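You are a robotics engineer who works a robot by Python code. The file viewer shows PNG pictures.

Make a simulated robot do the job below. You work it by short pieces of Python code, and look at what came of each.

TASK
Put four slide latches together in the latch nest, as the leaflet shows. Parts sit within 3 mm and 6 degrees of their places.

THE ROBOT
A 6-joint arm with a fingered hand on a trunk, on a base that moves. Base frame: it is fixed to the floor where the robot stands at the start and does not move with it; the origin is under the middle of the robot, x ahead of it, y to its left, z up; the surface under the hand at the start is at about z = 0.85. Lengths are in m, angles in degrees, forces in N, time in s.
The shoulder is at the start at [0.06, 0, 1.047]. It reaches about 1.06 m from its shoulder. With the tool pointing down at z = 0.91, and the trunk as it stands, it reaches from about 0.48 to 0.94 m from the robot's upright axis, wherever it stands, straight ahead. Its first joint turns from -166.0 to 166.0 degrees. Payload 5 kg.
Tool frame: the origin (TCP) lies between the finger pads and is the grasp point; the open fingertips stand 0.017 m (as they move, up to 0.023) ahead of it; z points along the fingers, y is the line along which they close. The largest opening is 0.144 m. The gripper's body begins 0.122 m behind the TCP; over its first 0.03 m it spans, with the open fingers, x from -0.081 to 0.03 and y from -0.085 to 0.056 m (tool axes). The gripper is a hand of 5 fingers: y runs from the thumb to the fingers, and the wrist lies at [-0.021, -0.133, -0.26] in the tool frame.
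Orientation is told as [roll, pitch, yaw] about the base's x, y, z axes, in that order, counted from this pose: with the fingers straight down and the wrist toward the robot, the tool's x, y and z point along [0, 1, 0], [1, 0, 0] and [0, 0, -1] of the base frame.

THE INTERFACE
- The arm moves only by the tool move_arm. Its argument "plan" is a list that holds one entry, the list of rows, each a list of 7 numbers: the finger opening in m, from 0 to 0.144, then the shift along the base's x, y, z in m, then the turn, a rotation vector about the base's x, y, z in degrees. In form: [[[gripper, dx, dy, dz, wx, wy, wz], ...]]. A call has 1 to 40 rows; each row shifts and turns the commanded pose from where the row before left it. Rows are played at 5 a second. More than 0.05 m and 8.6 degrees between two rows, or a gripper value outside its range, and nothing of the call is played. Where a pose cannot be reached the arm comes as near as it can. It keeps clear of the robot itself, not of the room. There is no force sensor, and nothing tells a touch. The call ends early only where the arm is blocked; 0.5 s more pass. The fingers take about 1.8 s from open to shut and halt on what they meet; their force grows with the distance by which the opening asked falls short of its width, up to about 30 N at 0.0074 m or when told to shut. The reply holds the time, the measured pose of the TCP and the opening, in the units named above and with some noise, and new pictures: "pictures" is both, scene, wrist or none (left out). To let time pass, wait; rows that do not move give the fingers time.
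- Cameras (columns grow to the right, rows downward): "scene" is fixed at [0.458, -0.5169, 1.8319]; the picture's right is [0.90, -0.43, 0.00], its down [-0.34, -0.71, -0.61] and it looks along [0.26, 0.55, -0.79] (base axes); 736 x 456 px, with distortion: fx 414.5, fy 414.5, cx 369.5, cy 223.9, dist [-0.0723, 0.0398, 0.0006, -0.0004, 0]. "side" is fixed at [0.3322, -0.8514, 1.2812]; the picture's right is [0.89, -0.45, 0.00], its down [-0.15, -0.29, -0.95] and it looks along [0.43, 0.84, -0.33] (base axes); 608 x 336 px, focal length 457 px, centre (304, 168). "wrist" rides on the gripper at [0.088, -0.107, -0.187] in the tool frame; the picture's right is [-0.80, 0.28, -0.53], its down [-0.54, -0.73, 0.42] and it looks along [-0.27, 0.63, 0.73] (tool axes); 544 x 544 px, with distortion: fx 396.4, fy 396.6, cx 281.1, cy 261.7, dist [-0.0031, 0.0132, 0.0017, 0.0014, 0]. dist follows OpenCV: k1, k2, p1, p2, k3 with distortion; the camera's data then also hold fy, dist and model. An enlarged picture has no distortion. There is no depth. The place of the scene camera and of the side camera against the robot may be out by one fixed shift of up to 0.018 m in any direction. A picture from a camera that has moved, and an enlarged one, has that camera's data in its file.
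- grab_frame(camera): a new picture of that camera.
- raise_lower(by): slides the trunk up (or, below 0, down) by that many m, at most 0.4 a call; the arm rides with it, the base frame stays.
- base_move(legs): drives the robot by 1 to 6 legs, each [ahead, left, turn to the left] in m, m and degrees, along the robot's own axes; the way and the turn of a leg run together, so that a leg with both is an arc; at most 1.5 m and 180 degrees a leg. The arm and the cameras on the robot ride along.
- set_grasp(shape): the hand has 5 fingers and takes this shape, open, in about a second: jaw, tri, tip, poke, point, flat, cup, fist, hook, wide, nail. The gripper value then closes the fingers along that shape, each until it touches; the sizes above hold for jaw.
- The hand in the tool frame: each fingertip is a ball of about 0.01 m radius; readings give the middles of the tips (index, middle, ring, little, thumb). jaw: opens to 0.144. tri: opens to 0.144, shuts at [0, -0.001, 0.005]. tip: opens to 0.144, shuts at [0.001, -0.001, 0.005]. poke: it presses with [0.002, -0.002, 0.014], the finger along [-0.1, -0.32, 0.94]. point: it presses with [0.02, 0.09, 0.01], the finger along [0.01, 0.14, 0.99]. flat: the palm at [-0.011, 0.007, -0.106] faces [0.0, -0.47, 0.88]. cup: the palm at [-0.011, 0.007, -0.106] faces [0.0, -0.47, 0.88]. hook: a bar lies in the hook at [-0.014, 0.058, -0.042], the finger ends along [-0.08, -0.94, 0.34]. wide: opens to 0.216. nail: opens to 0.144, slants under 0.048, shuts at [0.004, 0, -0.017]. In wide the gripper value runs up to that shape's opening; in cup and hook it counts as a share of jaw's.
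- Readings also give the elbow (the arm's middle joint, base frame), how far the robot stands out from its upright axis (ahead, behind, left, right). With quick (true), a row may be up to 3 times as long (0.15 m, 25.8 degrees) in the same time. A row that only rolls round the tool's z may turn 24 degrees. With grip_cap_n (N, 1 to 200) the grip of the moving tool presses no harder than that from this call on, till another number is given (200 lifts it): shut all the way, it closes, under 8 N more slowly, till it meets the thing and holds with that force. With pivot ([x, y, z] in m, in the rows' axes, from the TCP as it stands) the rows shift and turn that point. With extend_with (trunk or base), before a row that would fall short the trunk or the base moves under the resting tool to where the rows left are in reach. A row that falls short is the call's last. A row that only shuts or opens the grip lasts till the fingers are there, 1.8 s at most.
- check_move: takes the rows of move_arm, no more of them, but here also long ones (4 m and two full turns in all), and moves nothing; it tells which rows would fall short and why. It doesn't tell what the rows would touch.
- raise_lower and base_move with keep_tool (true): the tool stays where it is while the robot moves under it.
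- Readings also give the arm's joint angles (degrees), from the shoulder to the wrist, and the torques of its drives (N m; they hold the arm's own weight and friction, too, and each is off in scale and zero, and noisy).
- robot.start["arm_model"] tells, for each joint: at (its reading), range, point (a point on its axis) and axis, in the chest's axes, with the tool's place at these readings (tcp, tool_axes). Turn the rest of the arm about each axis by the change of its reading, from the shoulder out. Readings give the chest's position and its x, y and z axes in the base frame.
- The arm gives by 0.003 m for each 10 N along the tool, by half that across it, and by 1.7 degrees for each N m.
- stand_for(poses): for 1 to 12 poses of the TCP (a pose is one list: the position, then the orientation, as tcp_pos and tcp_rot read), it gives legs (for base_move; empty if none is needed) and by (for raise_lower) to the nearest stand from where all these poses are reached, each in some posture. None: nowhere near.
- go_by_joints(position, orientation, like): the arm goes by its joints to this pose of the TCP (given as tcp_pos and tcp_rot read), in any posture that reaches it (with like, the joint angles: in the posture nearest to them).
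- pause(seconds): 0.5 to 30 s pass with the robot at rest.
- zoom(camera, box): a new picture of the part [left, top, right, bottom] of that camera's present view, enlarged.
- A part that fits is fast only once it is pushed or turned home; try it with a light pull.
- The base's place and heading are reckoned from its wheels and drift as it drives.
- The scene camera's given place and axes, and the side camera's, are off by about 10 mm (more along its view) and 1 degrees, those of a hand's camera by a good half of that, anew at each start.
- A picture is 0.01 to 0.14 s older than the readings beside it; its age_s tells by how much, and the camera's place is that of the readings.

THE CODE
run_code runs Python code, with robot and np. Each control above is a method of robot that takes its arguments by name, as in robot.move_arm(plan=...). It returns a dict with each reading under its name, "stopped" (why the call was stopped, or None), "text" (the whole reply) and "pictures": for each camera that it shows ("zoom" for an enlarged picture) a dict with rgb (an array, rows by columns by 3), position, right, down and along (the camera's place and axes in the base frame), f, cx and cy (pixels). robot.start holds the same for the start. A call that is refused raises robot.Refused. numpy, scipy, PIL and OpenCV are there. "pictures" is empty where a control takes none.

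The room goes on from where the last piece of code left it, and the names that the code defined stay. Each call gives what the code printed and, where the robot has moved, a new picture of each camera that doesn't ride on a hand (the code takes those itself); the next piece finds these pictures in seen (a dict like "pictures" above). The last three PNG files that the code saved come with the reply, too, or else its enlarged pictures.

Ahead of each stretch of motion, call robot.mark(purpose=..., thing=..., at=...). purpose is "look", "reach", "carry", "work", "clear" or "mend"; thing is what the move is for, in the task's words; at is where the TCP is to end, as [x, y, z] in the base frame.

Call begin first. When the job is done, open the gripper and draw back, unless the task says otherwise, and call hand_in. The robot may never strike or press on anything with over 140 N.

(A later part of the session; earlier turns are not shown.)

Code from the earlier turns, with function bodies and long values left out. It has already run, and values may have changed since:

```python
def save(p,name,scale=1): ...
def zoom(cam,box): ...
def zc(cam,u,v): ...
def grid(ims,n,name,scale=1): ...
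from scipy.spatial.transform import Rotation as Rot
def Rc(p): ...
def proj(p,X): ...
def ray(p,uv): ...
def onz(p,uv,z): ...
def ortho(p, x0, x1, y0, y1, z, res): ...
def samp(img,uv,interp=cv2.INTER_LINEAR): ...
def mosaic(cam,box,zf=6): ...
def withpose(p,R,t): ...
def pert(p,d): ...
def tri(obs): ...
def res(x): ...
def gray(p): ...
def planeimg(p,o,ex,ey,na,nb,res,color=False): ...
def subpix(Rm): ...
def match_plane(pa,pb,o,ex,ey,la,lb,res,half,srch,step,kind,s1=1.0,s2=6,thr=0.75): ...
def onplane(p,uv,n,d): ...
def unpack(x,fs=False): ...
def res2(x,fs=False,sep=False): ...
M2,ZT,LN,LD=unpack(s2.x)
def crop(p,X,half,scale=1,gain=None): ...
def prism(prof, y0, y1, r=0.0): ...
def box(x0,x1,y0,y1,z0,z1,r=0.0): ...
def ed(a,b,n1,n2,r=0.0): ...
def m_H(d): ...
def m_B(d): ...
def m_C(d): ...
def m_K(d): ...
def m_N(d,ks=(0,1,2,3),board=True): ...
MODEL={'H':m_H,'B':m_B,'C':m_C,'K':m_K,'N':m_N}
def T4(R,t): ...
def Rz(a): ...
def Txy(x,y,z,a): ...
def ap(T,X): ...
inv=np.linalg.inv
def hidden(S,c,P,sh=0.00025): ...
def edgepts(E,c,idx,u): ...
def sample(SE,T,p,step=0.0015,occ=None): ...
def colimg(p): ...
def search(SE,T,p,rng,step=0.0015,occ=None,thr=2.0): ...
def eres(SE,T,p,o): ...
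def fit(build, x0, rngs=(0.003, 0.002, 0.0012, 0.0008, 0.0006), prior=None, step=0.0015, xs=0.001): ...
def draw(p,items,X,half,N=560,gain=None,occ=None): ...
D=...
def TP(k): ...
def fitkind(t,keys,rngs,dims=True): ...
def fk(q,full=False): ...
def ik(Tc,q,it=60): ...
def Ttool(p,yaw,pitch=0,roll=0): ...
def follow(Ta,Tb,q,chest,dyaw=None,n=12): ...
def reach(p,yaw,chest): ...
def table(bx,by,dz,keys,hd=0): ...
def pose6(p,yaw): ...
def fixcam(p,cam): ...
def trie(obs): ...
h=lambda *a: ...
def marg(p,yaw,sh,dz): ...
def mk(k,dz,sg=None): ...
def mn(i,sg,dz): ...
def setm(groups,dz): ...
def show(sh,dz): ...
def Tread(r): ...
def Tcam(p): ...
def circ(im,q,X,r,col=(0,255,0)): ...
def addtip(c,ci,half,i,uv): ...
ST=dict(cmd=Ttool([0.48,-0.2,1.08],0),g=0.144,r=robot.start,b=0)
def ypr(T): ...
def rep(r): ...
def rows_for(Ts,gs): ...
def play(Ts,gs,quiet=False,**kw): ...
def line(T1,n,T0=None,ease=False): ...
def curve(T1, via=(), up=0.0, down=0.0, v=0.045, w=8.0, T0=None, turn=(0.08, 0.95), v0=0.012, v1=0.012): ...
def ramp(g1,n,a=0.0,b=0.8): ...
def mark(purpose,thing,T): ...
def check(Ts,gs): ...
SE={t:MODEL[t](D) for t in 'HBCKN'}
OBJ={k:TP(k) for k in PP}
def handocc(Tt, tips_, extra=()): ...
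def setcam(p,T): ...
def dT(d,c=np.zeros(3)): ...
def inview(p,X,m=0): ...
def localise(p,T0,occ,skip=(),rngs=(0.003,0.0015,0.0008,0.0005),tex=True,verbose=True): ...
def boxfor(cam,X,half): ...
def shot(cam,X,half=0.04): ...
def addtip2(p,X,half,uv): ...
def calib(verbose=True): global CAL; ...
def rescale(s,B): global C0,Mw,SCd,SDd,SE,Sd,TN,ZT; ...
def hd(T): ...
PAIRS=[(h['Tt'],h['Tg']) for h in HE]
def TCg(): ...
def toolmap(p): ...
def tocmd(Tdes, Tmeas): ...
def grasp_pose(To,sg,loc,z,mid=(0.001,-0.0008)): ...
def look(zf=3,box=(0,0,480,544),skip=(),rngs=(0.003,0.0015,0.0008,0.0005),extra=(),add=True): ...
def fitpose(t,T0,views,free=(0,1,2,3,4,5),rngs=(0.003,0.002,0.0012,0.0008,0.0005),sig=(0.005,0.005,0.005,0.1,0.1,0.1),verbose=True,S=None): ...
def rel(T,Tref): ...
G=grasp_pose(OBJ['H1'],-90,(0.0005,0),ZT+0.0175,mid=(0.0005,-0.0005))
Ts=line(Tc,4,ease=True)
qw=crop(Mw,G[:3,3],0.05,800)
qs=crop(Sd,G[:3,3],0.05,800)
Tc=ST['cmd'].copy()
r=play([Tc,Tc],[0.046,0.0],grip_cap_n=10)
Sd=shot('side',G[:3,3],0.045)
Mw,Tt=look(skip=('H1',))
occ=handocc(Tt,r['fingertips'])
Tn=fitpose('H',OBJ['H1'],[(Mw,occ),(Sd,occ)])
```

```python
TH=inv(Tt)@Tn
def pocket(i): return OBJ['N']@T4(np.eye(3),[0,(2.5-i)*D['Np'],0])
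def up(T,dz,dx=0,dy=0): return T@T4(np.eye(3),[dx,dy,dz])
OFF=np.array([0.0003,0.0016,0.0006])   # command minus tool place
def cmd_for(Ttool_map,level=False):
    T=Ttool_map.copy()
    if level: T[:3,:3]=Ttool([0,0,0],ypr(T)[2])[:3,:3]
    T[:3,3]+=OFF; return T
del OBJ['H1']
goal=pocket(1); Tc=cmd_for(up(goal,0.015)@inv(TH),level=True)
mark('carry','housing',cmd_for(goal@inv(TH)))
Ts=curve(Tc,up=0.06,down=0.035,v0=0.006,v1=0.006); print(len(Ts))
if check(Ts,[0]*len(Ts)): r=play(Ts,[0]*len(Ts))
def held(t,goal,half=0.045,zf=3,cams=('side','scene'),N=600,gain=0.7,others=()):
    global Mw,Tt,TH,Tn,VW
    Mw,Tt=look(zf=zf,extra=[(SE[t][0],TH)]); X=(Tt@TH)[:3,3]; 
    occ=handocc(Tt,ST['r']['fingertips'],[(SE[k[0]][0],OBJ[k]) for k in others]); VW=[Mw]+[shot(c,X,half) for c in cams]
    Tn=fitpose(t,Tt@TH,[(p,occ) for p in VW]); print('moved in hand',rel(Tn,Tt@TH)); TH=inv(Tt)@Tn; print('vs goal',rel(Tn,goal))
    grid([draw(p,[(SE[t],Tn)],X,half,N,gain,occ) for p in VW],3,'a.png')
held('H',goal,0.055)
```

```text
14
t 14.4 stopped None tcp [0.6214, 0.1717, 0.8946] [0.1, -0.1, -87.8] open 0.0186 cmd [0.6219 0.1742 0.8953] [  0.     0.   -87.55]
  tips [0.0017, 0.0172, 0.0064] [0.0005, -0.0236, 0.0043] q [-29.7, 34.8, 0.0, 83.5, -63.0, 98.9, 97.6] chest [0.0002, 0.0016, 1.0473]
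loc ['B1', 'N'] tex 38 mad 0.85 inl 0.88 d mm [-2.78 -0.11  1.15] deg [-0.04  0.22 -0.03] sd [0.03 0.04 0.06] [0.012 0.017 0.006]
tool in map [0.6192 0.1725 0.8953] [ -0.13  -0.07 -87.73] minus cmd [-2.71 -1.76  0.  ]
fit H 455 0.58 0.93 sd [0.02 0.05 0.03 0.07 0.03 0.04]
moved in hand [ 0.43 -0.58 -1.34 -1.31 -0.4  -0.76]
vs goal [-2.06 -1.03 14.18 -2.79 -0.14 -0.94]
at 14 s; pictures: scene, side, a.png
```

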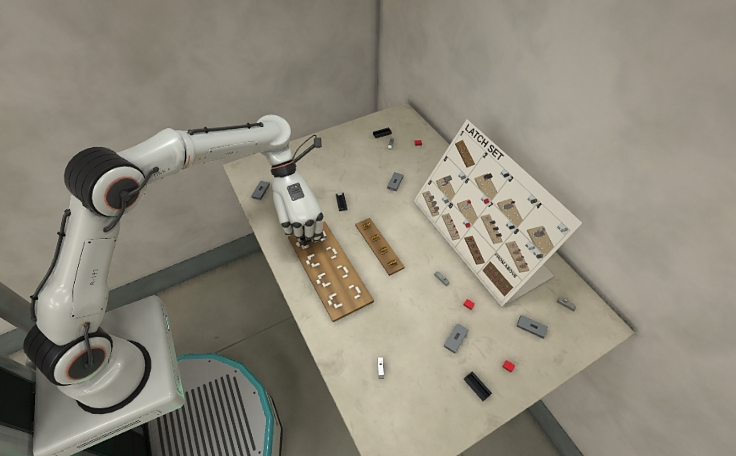

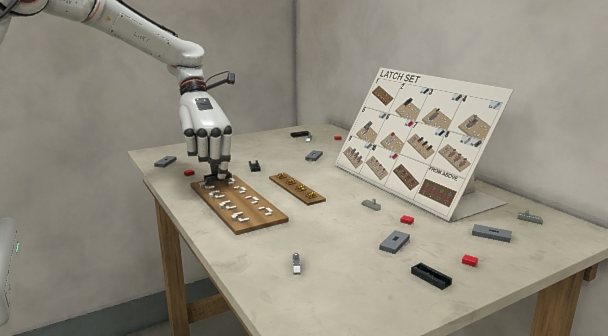

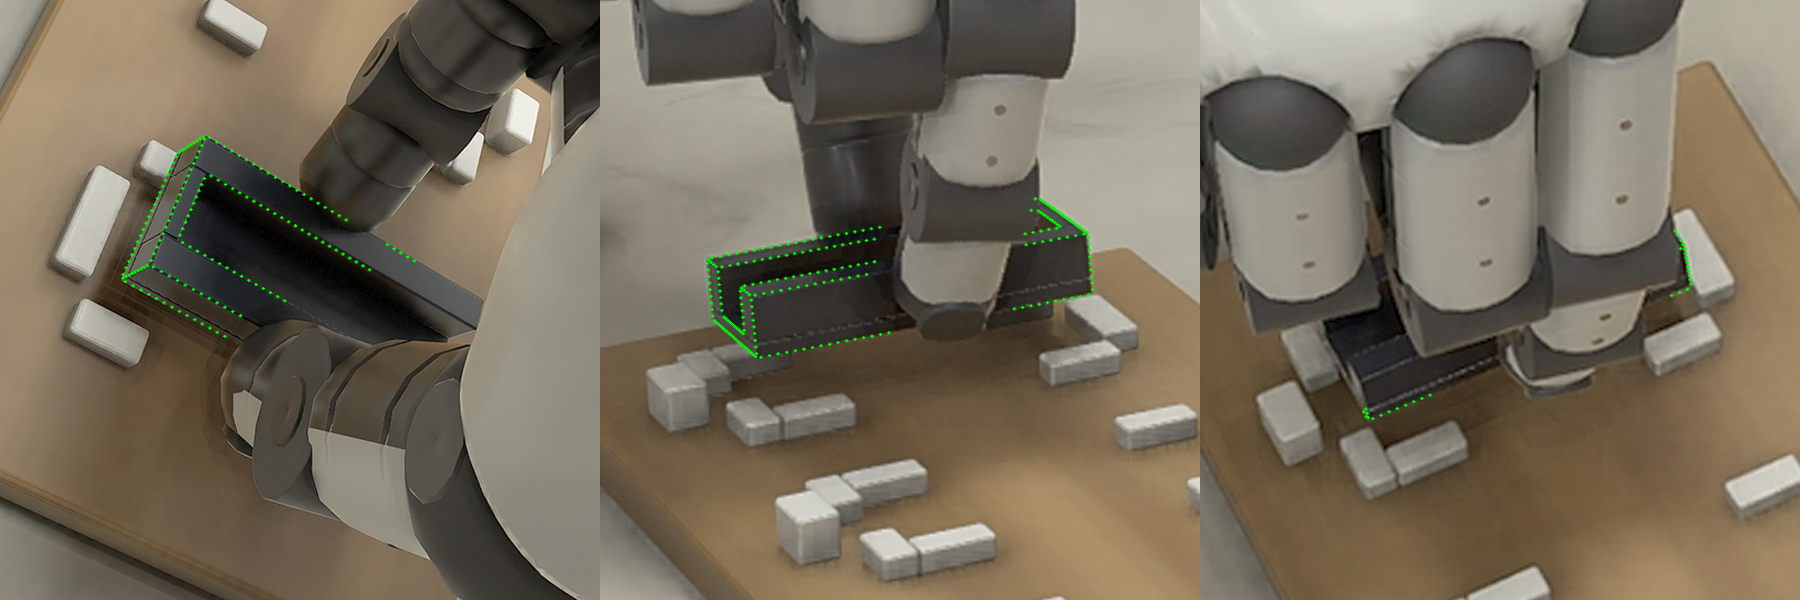

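```python
calib()
def aim(Tdes,Tcur,rot=(1,1,1)):
    # command that takes the held thing from Tcur to Tdes (map); rot: shares of the turn about the goal's axes
    rv=Tdes[:3,:3].T@Rot.from_matrix(Tdes[:3,:3]@Tcur[:3,:3].T).as_rotvec()*np.array(rot); R=Rot.from_rotvec(Tdes[:3,:3]@rv).as_matrix()
    Tnew=T4(R@Tt[:3,:3],Tdes[:3,3]+R@(Tt[:3,3]-Tcur[:3,3])); return tocmd(Tnew,Tt)
Tc=aim(up(goal,0.0068),Tn,(0.6,0,1))
Ts=line(Tc,3,ease=True); r=play(Ts,[0]*3)
held('H',goal,0.055)
```

```text
scale 0.9999191031856275 0.0007980783550460941 
dC [-0.0008 -0.0045 -0.0007 -0.0026  0.0074  0.0054] [0.0004 0.0003 0.0005 0.0009 0.001  0.001 ] 
B [[ 0.0013 -0.0008 -0.0002 -0.0006  0.     -0.0047]] [0.0003 0.0003 0.0005 0.0008 0.0006 0.0011]
[[-0.21  1.05 -0.43  0.01  0.03 -0.02]
 [ 0.3  -0.24  0.01  0.02  0.04 -0.09]
 [ 0.12  0.38 -0.35  0.09 -0.03  0.04]
 [ 0.71  0.08 -0.87  0.1  -0.03  0.07]
 [-0.2  -0.56  0.21 -0.04 -0.05  0.02]
 [-0.05  0.03  0.09 -0.04  0.02 -0.02]
 [-0.57 -0.13  0.33 -0.01  0.01  0.01]
 [-0.19  0.02  0.71 -0.03  0.16 -0.03]]
tips mm [[-0.4, 0.1], [-0.8, 0.5], [0.5, -0.9], [-0.9, -0.8], [0.1, -2.1], [0.9, -0.3], [-0.4, 0.6], [0.2, 0.0], [1.8, 2.4], [-0.1, 1.0], [-1.3, 0.1]]
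t 15.4 stopped None tcp [0.624, 0.1728, 0.8869] [0.1, 1.2, -86.7] open 0.0186 cmd [0.624  0.1749 0.8878] [ -0.02   1.67 -86.61]
  tips [0.0017, 0.0172, 0.0064] [0.0005, -0.0236, 0.0043] q [-29.2, 34.7, 0.0, 84.2, -61.2, 96.1, 97.9] chest [0.0002, 0.0016, 1.0473]
loc ['B1', 'N'] tex 35 mad 0.81 inl 0.87 d mm [ 1.61  1.39 -0.32] deg [ 0.05  0.17 -0.03] sd [0.03 0.04 0.06] [0.012 0.017 0.007]
tool in map [0.6228 0.1744 0.888 ] [ -0.03   1.4  -86.53] minus cmd [-1.2  -0.48  0.17]
fit H 434 0.59 0.94 sd [0.02 0.05 0.03 0.07 0.04 0.04]
moved in hand [-0.65 -0.59  0.07  0.1  -0.04 -0.24]
vs goal [ 0.97  0.52  7.04 -1.23 -0.3   0.03]
at 15 s; pictures: scene, side, a.png
```

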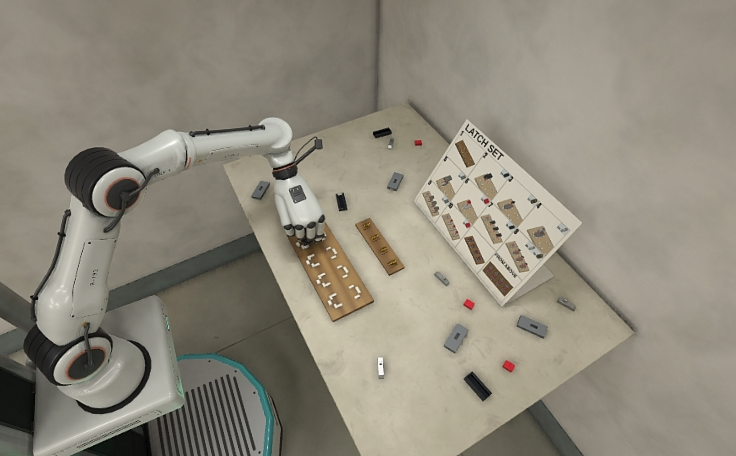

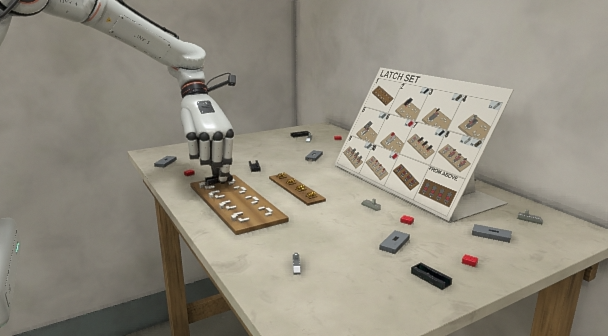

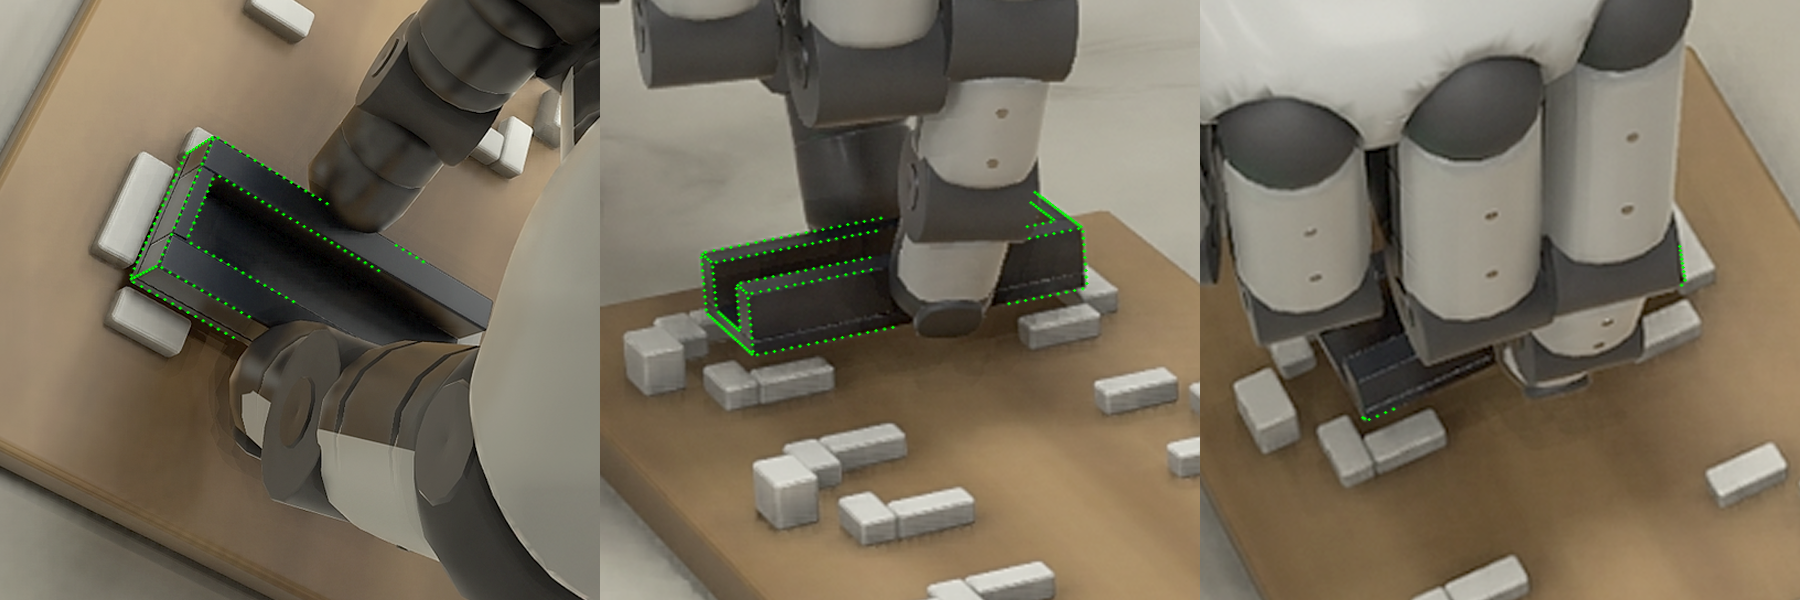

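```python
Ta=aim(up(goal,0.0062),Tn,(0,0,0)); Tb=aim(up(goal,0.0012),Tn,(0,0,0))
Ts=line(Ta,2)+line(Tb,3,Ta); r=play(Ts,[0]*5); print(r['joint torques'])
held('H',goal,0.055)
```

```text
t 16.6 stopped None tcp [0.6232, 0.1724, 0.8811] [0.1, 1.2, -86.7] open 0.0186 cmd [0.6231 0.1743 0.882 ] [ -0.02   1.67 -86.61]
  tips [0.0008, 0.0179, 0.0057] [0.0005, -0.0236, 0.0043] q [-29.1, 34.8, 0.0, 84.9, -60.9, 95.1, 98.8] chest [0.0002, 0.0015, 1.0473]
[0.49, -29.03, -1.09, -12.58, -1.67, 0.38, -0.05]
loc ['B1', 'N'] tex 45 mad 0.85 inl 0.87 d mm [0.37 1.45 0.31] deg [ 0.06  0.17 -0.1 ] sd [0.03 0.04 0.06] [0.011 0.024 0.006]
tool in map [0.6215 0.1736 0.8821] [ -0.02   1.41 -86.52] minus cmd [-1.54 -0.7   0.06]
fit H 427 0.7 0.91 sd [0.02 0.04 0.03 0.08 0.03 0.04]
moved in hand [ 0.21 -0.25  0.14  0.2  -0.12 -0.69]
vs goal [-0.14 -0.44  1.24 -1.01 -0.45 -0.65]
at 17 s; pictures: scene, side, a.png
```

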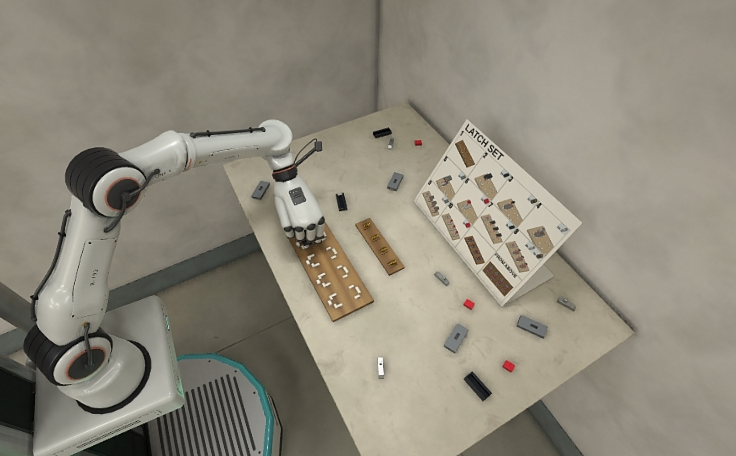

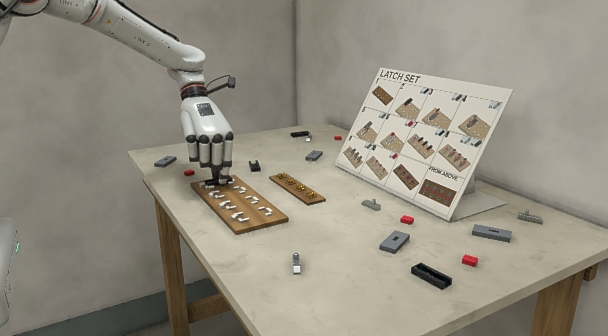

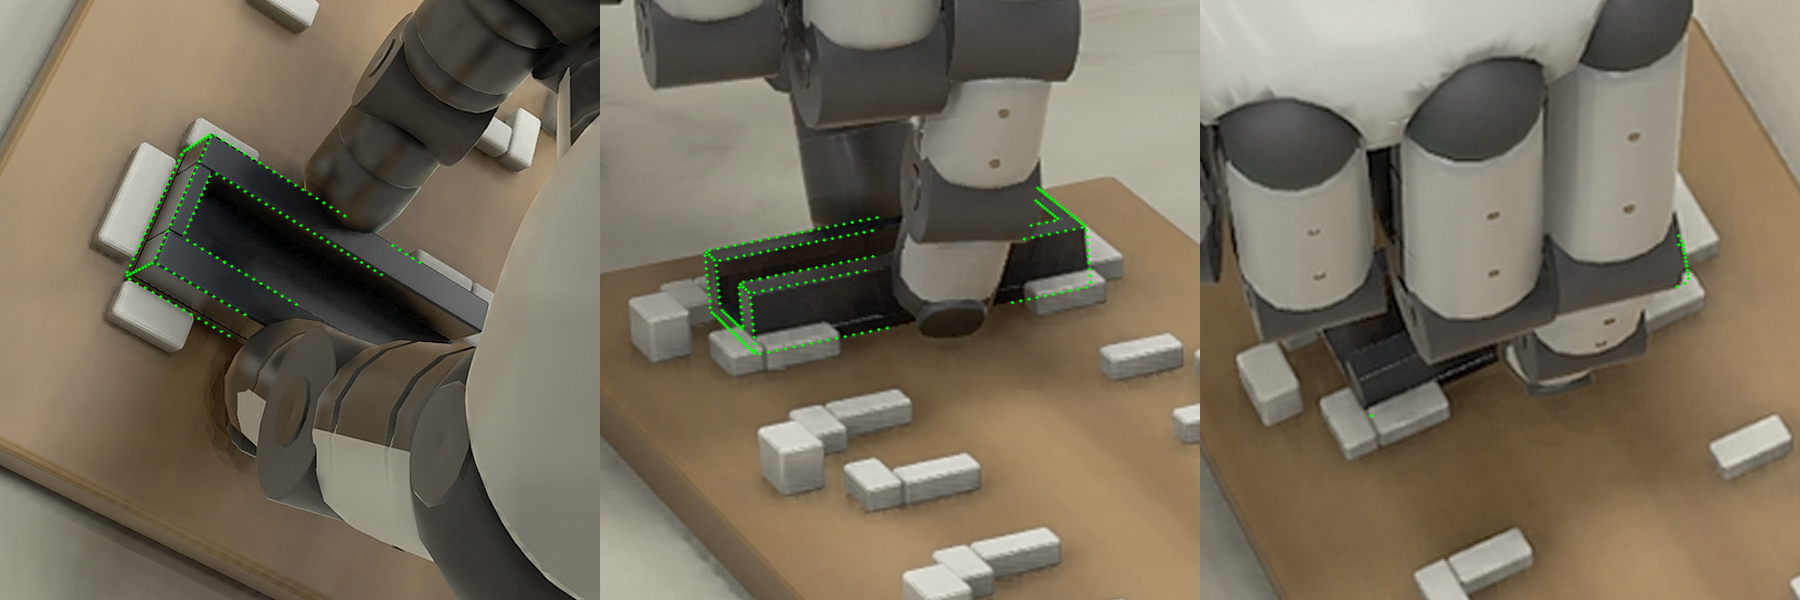

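```python
def m_R(d):
    g=lambda k:d['R'+k]; S=[];E=[]
    for k in range(4):
        y=(1.5-k)*g('p')
        for s in (1,-1):
            a,e=box(-g('l'),g('l'),*sorted([y+s*g('w'),y+s*g('w2')]),0,g('h'),0.0003); S.append(a); E+=[q for q in e if max(q[0][2],q[1][2])>1e-6]
        S.append(prism([(-0.0105,0),(0.0105,0),(0.0105,0.012),(-0.0105,0.012)],y-0.006,y+0.006)[0])
    a,e=box(-g('x'),g('x'),-g('y'),g('y'),-g('t'),0,0.0007); S.append(a); E+=[q for q in e if max(q[0][2],q[1][2])>-1e-6]
    return S,E
MODEL['R']=m_R
D.update(Rp=0.05,Rl=0.011,Rw=0.0065,Rw2=0.009,Rh=0.003,Rx=0.025,Ry=0.1,Rt=0.008)
c=onz(M2['sc'],np.array([(509,464),(559,443),(681,617),(628,638)])/0.6,ZT+0.008); x0=np.r_[[D[k] for k in D if k[0]=='R'],c.mean(0)[:2],3.7/2000]; dk=[k for k in D if k[0]=='R']
def build(x):
    d=dict(zip(dk,x)); S=m_R(d); T=Txy(x[8],x[9],ZT+d['Rt'],x[10]*2000); return [(S,T,M2[c],None) for c in M2]
x,info=fit(build,x0,(0.0015,0.001,0.0008,0.0006),prior=lambda x:(x-x0)/0.001); print(dict(zip(dk,(x*1000).round(2))),x[8:10],x[10]*2000,info['mad'],info['inl'])
D.update(zip(dk,x)); SE['R']=m_R(D); OBJ['R']=build(x)[0][1]
cr=lambda i:up(OBJ['R'],0,0,(2.5-i)*D['Rp'])
grid([draw(M2[c],[(SE['R'],OBJ['R'])],ap(cr(i),[0,0,0.006]),0.018,450) for c in M2 for i in (1,2,3,4)],4,'a.png')
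```

```text
{'Rp': np.float64(50.05), 'Rl': np.float64(10.9), 'Rw': np.float64(6.22), 'Rw2': np.float64(9.18), 'Rh': np.float64(3.53), 'Rx': np.float64(25.0), 'Ry': np.float64(100.09), 'Rt': np.float64(7.9)} [0.7876 0.0821] 3.675141351843895 0.38 0.99
at 17 s; pictures: a.png
```

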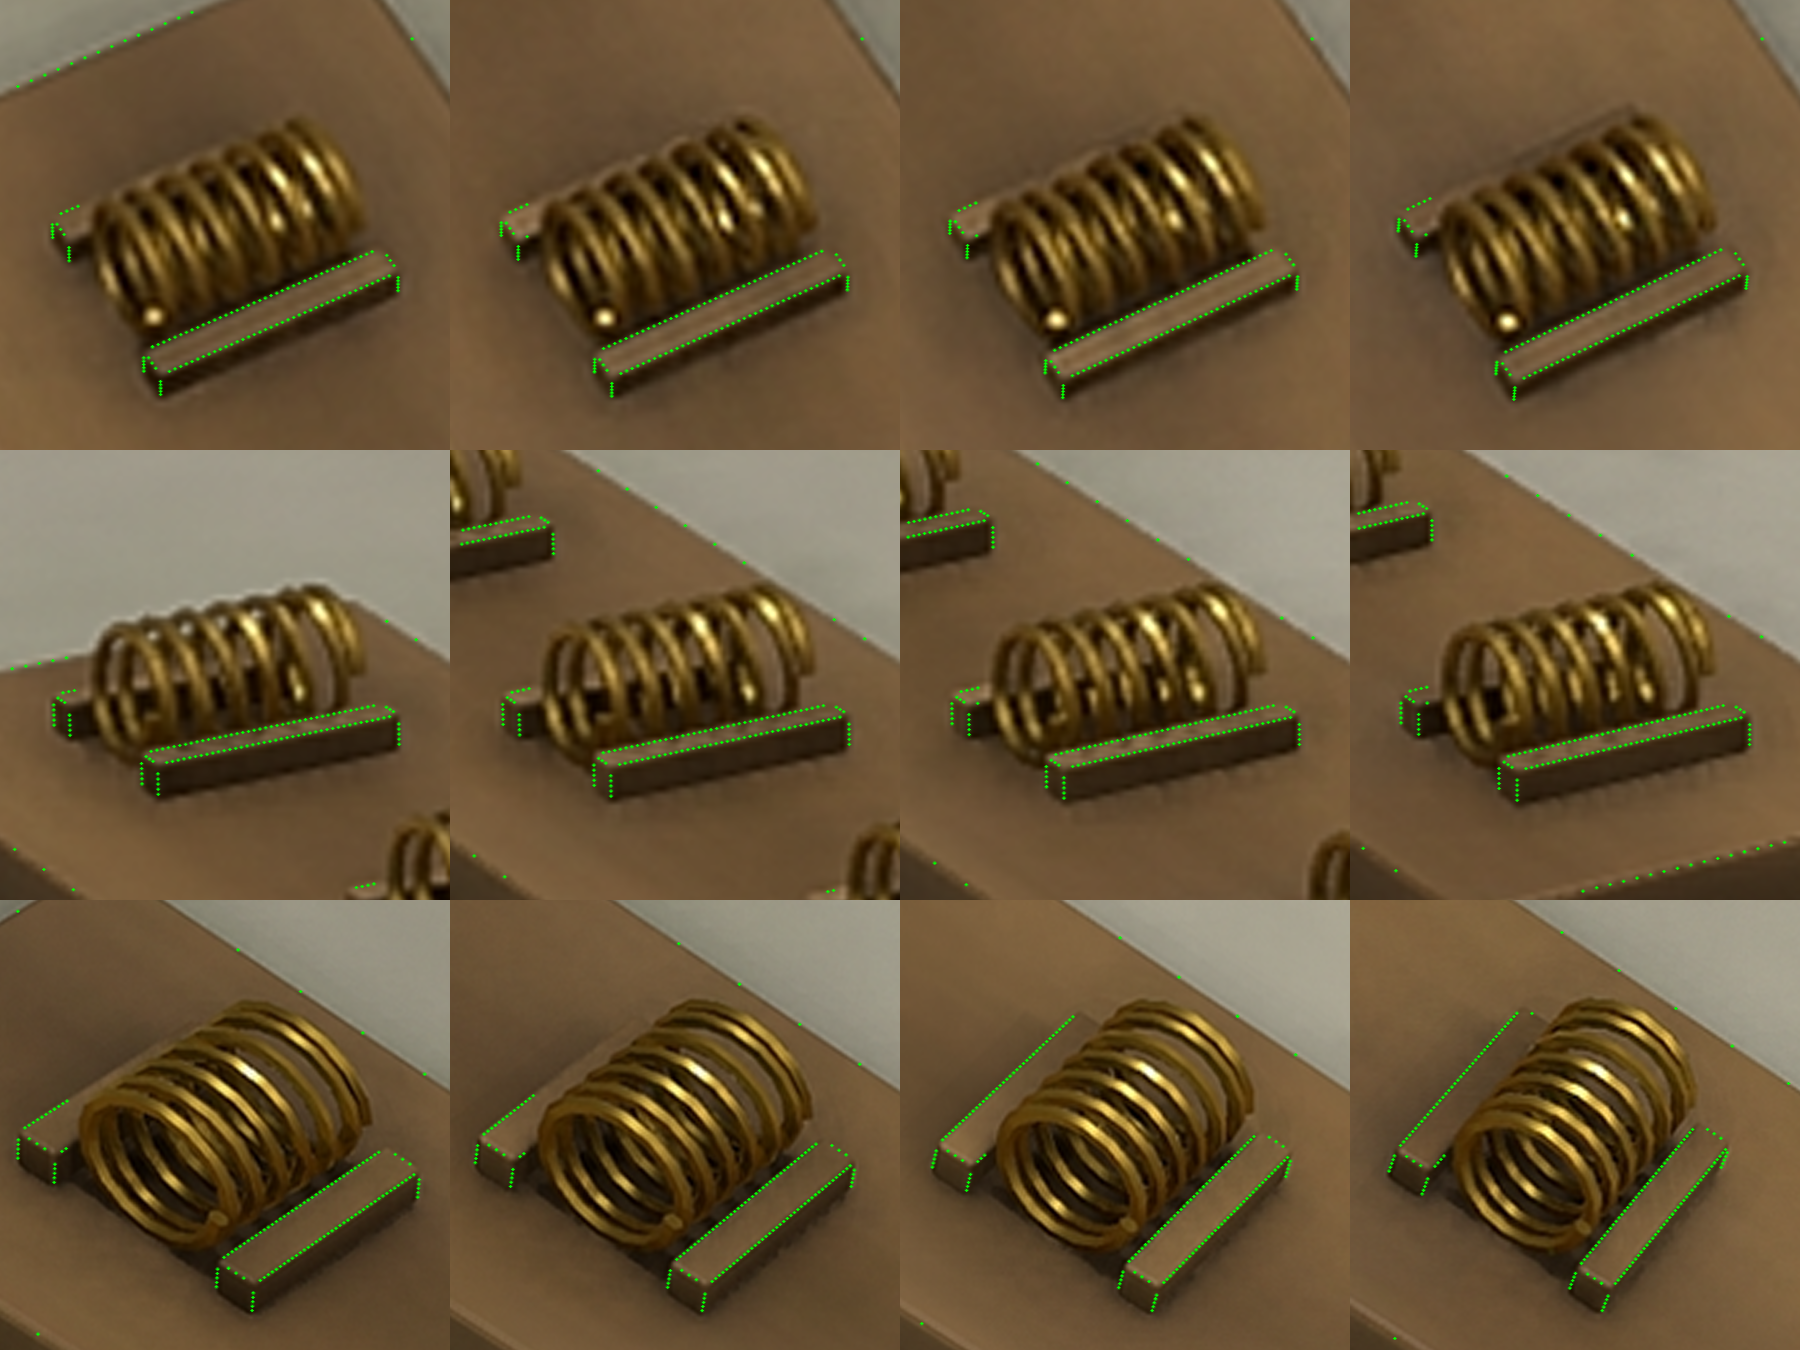

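```python
lib4=r'''
class Wire:
    def __init__(s,knots,R,r,hand,turns):
        s.t=np.linspace(0,turns,int(turns*24)+1); x=np.interp(s.t,np.linspace(0,turns,len(knots)),knots); a=2*np.pi*s.t
        s.P=np.c_[x,-R*np.cos(a),hand*R*np.sin(a)]; s.T=np.gradient(s.P,axis=0); s.T/=np.linalg.norm(s.T,axis=1)[:,None]; s.r=r
_edgepts=globals().get('_edgepts',edgepts); _sample=globals().get('_sample',sample)
def edgepts(E,c,idx,u):
    if not hasattr(E,'P'): return _edgepts(E,c,idx,u)
    P=E.P[idx]; t=E.T[idx]; m=np.cross(t,c-P); m/=np.linalg.norm(m,axis=1)[:,None]; o=np.ones(len(idx),bool)
    return P,P+E.r*m*u[:,None],t,o,o,o*1.0
def sample(SE,T,p,step=0.0015,occ=None):
    E=SE[1]
    if not hasattr(E,'P'): return _sample(SE,T,p,step,occ)
    c=ap(inv(T),p['position']); n=len(E.P); idx=np.r_[np.arange(n),np.arange(n)]; u=np.r_[np.ones(n),-np.ones(n)]
    Q=edgepts(E,c,idx,u)[1]; d=Q-c; L=np.linalg.norm(d,axis=1); d/=L[:,None]
    PP_=np.r_[E.P,(E.P[1:]+E.P[:-1])/2]; tt_=np.r_[E.t,(E.t[1:]+E.t[:-1])/2]; v=PP_-c; t=d@v.T; d2=(v*v).sum(1)[None]-t*t
    k=~((d2<(E.r*1.15)**2)&(t<L[:,None]+0.001)&(np.abs(E.t[idx][:,None]-tt_[None])>0.13)).any(1); k=np.where(k)[0]
    if occ is not None and len(k): k=k[~occ(p,ap(T,Q[k]))]
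    if len(k):
        uv=proj(p,ap(T,Q[k])); h,w=p['rgb'].shape[:2]; k=k[(uv[:,0]>8)&(uv[:,1]>8)&(uv[:,0]<w-8)&(uv[:,1]<h-8)]
    return idx[k],u[k]
'''
exec(lib4)
kn=np.array([-9.4,-8.0,-4.8,-1.6,1.6,4.8,8.0,9.4])/1000
ims=[]
for hand in (1,-1):
    Wm=([],Wire(kn,0.0053,0.00065,hand,7))
    ims+=[draw(M2[c],[(Wm,up(cr(i),0.006))],ap(cr(i),[0,0,0.006]),0.015,600) for c,i in (('sc',4),('sd',4),('w',1))]
grid(ims,3,'a.png')
```

```text
at 17 s; pictures: a.png
```

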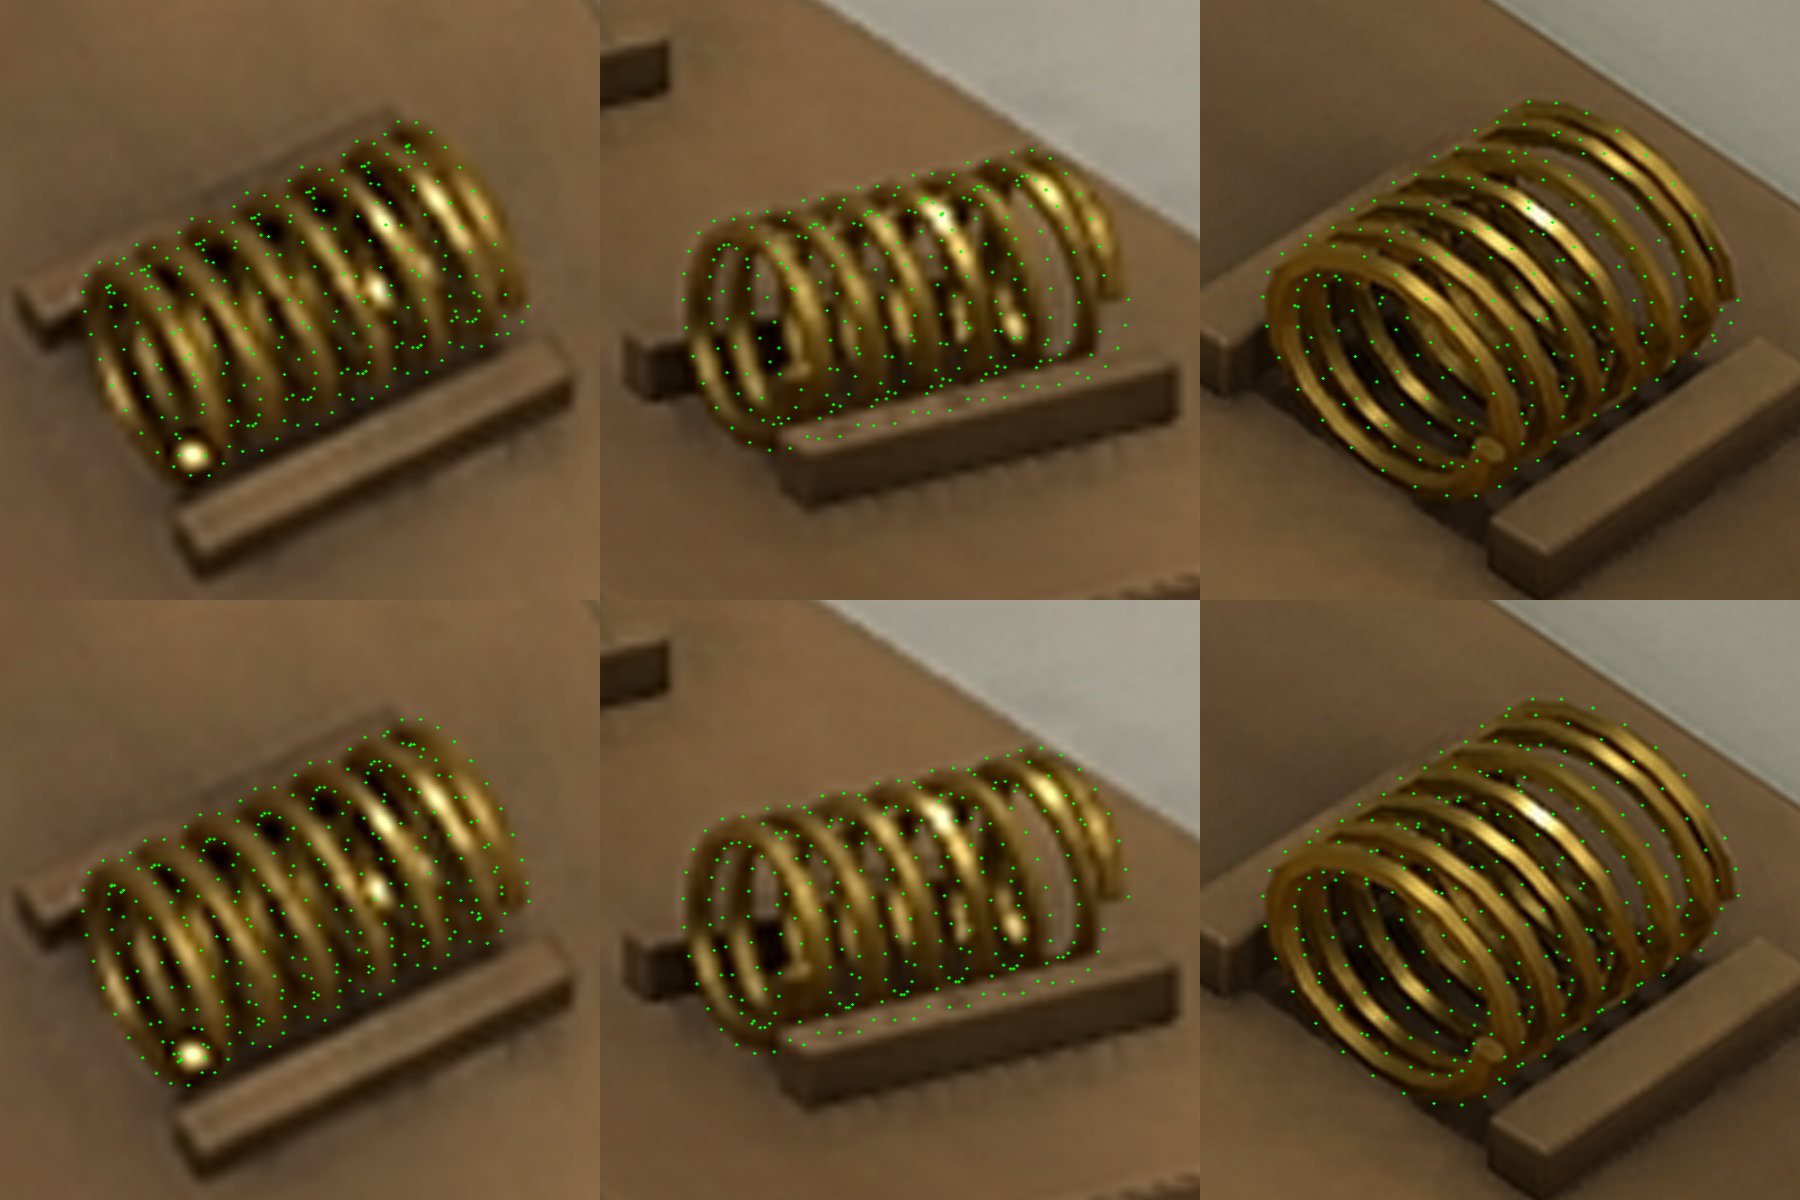

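```python
def railocc(p,X): Ti=inv(OBJ['R']); return hidden([s for i,s in enumerate(SE['R'][0]) if i%3!=2 or i==12],ap(Ti,p['position']),ap(Ti,X),0.0)
x0=np.r_[kn,0.0053,0.00065,0,0.006]
def build(x):
    Wm=([],Wire(x[:8],x[8],x[9],-1,7)); return [(Wm,up(cr(i),x[11],0,x[10]),M2[c],railocc) for c in ('sd','w') for i in (1,2,3,4)]
x,info=fit(build,x0,(0.0005,0.0004,0.0003),prior=lambda x:(x-x0)/0.0005); print((x*1000).round(2),info['mad'],info['inl'])
SE['S']=([prism([(-0.0099,-0.004),(0.0099,-0.004),(0.0099,0.004),(-0.0099,0.004)],-0.004,0.004)[0]],Wire(x[:8]-(x[0]+x[7])/2,x[8],x[9],-1,7))
SPR={i:up(cr(i),x[11],(x[0]+x[7])/2,x[10]) for i in (1,2,3,4)}
for i in SPR: print(SPR[i][:3,3])
G=grasp_pose(SPR[1],-90,(0,0),OBJ['R'][2,3]+0.0175,mid=(0.0012,-0.002))
Tb=ST['cmd'].copy(); Tb[2,3]-=0.0012
mark('carry','housing',Tb); r=play([Tb,Tb],[0.0,0.036])
Tc=cmd_for(G); Tc[2,3]+=0.02
mark('reach','spring',Tc)
Ts=curve(Tc,up=0.04,down=0.02,v0=0.008,v1=0.008); gs=[0.036]*3+[0.028]*(len(Ts)-3)
if check(Ts,gs): r=play(Ts,gs)
V=[shot(c,goal[:3,3],0.05) for c in ('scene','side')]
nocc=lambda p,X: hidden(SE['N'][0],ap(inv(OBJ['N']),p['position']),ap(inv(OBJ['N']),X),0.0)
Tn=fitpose('H',goal,[(p,nocc) for p in V],rngs=(0.0015,0.001,0.0006)); print(rel(Tn,goal)); OBJ['Hp1']=Tn
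Mw,Tt=look()
grid([draw(p,[(SE['H'],Tn)],goal[:3,3],0.05,600,0.7,nocc) for p in V]+[draw(Mw,[(SE['S'],SPR[1])],G[:3,3],0.04,600,0.7)],3,'a.png')
```

```text
[-9.19 -7.64 -4.48 -1.33  1.78  4.82  7.93  9.34  5.24  0.57  0.09  5.86] 0.92 0.79
[0.7829 0.1571 0.8652]
[0.7861 0.1071 0.8652]
[0.7893 0.0572 0.8652]
[0.7925 0.0072 0.8652]
t 18.3 stopped None tcp [0.6248, 0.1718, 0.88] [0.1, 1.2, -86.6] open 0.0425 cmd [0.6231 0.1743 0.8808] [ -0.02   1.67 -86.61]
  tips [-0.0012, 0.0334, 0.0053] [-0.0001, -0.0295, 0.0039] q [-29.2, 34.9, 0.0, 85.0, -61.0, 95.0, 99.0] chest [0.0001, 0.0016, 1.0473]
t 20.4 stopped None tcp [0.7814, 0.1537, 0.8957] [-0.3, 0.0, -86.6] open 0.0286 cmd [0.7821 0.1566 0.8974] [  0.     0.   -86.32]
  tips [0.0012, 0.0227, 0.0056] [0.0003, -0.0251, 0.0039] q [-22.4, 64.6, 0.0, 31.5, -75.2, 118.9, 68.5] chest [0.0007, 0.0015, 1.0473]
fit H 577 0.38 0.98 sd [0.03 0.05 0.04 0.06 0.04 0.05]
[-0.51  0.33  0.27 -0.21 -0.09 -0.12]
loc ['H2', 'B2', 'C1', 'K1', 'K2', 'N', 'R', 'Hp1'] tex 93 mad 0.58 inl 0.94 d mm [-0.14  0.17 -0.65] deg [ 0.02  0.05 -0.02] sd [0.03 0.03 0.04] [0.005 0.013 0.005]
tool in map [0.7803 0.1553 0.8966] [ -0.33  -0.1  -86.29] minus cmd [-1.85 -1.26 -0.84]
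at 20 s; pictures: scene, side, a.png
```

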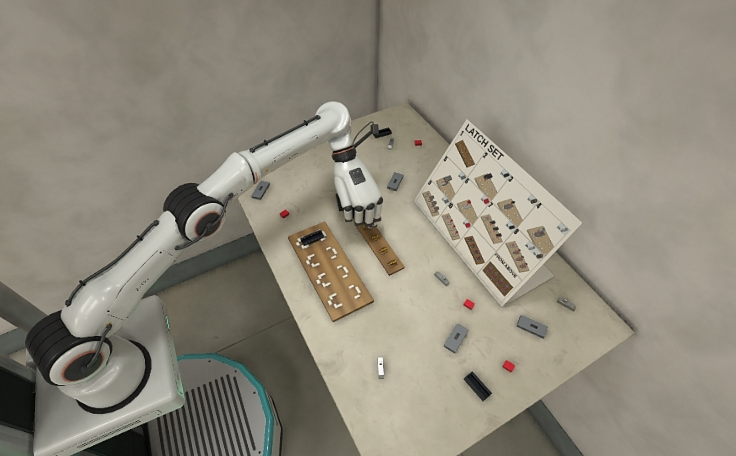

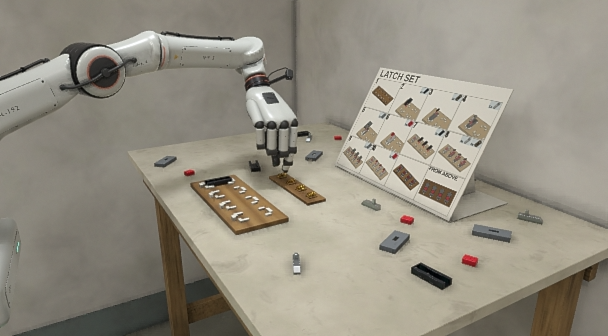

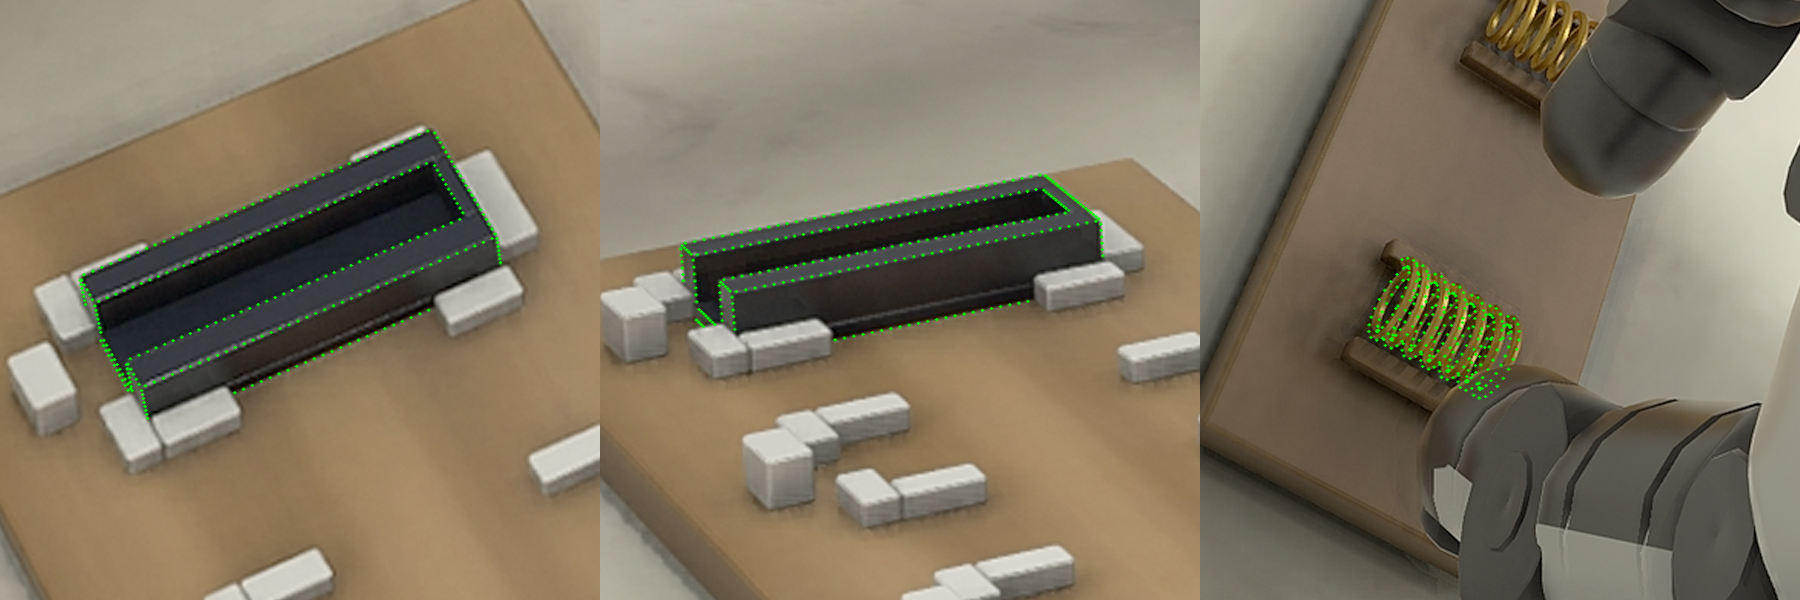

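```python
print('housing in tool',TH[:3,3])
Tn=fitpose('S',SPR[1],[(Mw,handocc(Tt,ST['r']['fingertips']))],free=(0,1),rngs=(0.0006,0.0004)); print(rel(Tn,SPR[1]))
G=grasp_pose(SPR[1],-90,(0,0),OBJ['R'][2,3]+0.0165,mid=(0.001,-0.0015))
Tc=ST['cmd'].copy(); Tc[:3,3]+=G[:3,3]-Tt[:3,3]
mark('reach','spring',Tc)
Ts=line(Tc,4,ease=True); r=play(Ts,[0.028]*4); print(r['joint torques'])
Mw,Tt=look(); print('tool-G',(Tt[:3,3]-G[:3,3])*1000); Sd=shot('side',G[:3,3],0.04)
grid([draw(p,[(SE['S'],SPR[1])],SPR[1][:3,3],0.035,800,0.7,handocc(Tt,r['fingertips'])) for p in (Mw,Sd)],2,'a.png')
```

```text
housing in tool [-0.0004 -0.002   0.0176]
fit S 211 1.0 0.91 sd [0.02 0.04]
[-0.27 -0.19  0.    0.    0.    0.  ]
t 21.6 stopped None tcp [0.7839, 0.1559, 0.8759] [-0.2, 0.0, -86.5] open 0.0287 cmd [0.7838 0.1568 0.8767] [  0.     0.   -86.32]
  tips [0.0012, 0.0227, 0.0056] [0.0003, -0.0251, 0.0039] q [-22.5, 65.7, 0.0, 32.4, -73.7, 116.4, 71.1] chest [0.0008, 0.0024, 1.0467]
[0.69, -37.9, -1.02, -14.18, -2.11, -0.55, -0.05]
loc ['H2', 'B2', 'C1', 'K1', 'N', 'R', 'Hp1'] tex 101 mad 0.62 inl 0.95 d mm [0.24 0.15 0.21] deg [-0.04  0.12  0.1 ] sd [0.03 0.04 0.04] [0.006 0.014 0.005]
tool in map [0.7822 0.1571 0.876 ] [ -0.16  -0.07 -86.23] minus cmd [-1.67  0.35 -0.67]
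tool-G [0.18   1.6102 0.1678]
at 22 s; pictures: scene, side, a.png
```

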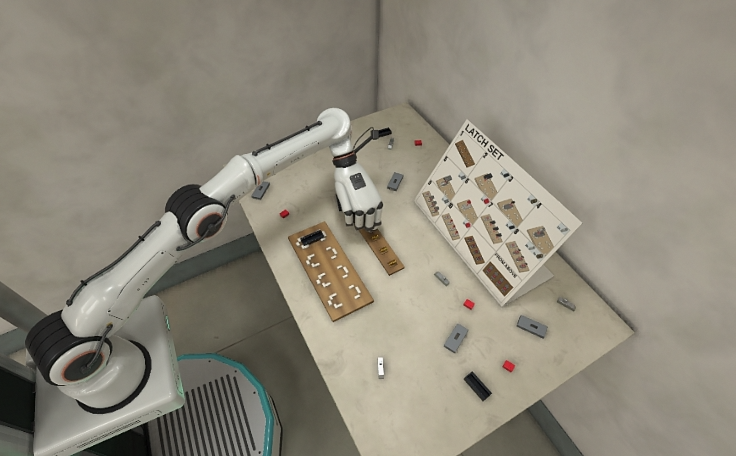

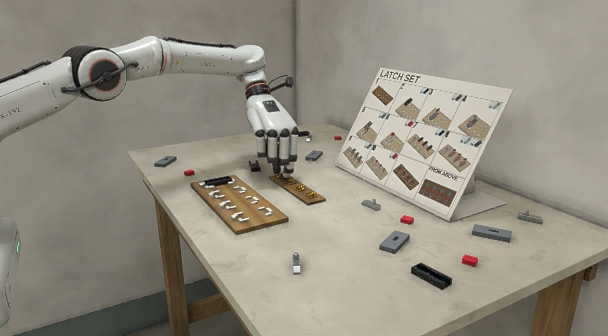

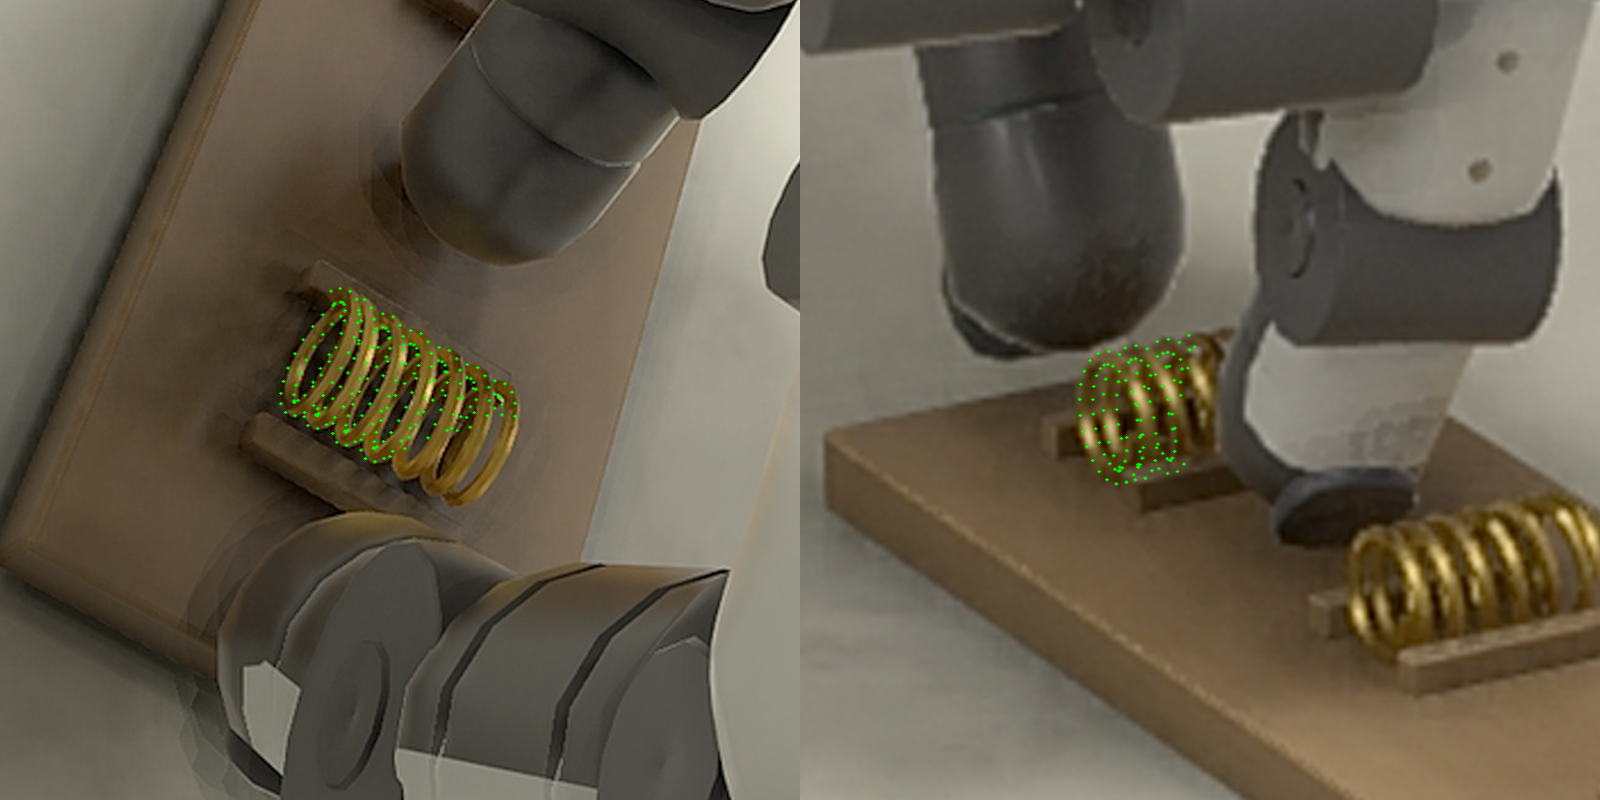

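```python
Tc=ST['cmd'].copy(); Tc[:3,3]+=[0,-0.001,-0.0017]
r=play([Tc,Tc],[0.028,0.0],grip_cap_n=5); print(r['joint torques'])
Mw,Tt=look(); print('tool-G',(Tt[:3,3]-G[:3,3])*1000); Sd=shot('side',G[:3,3],0.04); occ=handocc(Tt,r['fingertips'])
grid([draw(p,[(SE['S'],SPR[1])],SPR[1][:3,3],0.03,800,0.7,occ) for p in (Mw,Sd)],2,'a.png')
```

```text
t 23.7 stopped None tcp [0.7836, 0.1529, 0.8773] [-0.2, -0.1, -86.6] open 0.0027 cmd [0.7838 0.1558 0.875 ] [  0.     0.   -86.32]
  tips [0.0016, 0.0089, 0.006] [0.0, -0.0131, 0.0036] q [-22.4, 65.4, 0.0, 33.0, -73.5, 116.0, 71.5] chest [0.0006, 0.0023, 1.0467]
[0.18, -35.4, -1.16, -13.1, -1.44, -0.32, -0.16]
loc ['H2', 'B2', 'C1', 'K1', 'N', 'R', 'Hp1'] tex 95 mad 0.62 inl 0.95 d mm [ 1.1   0.84 -0.07] deg [-0.1  -0.01  0.01] sd [0.03 0.03 0.04] [0.005 0.014 0.005]
tool in map [0.7819 0.1555 0.876 ] [ -0.12  -0.12 -86.27] minus cmd [-1.93 -0.23  1.05]
tool-G [-0.0824  0.0312  0.1877]
at 24 s; pictures: scene, side, a.png
```

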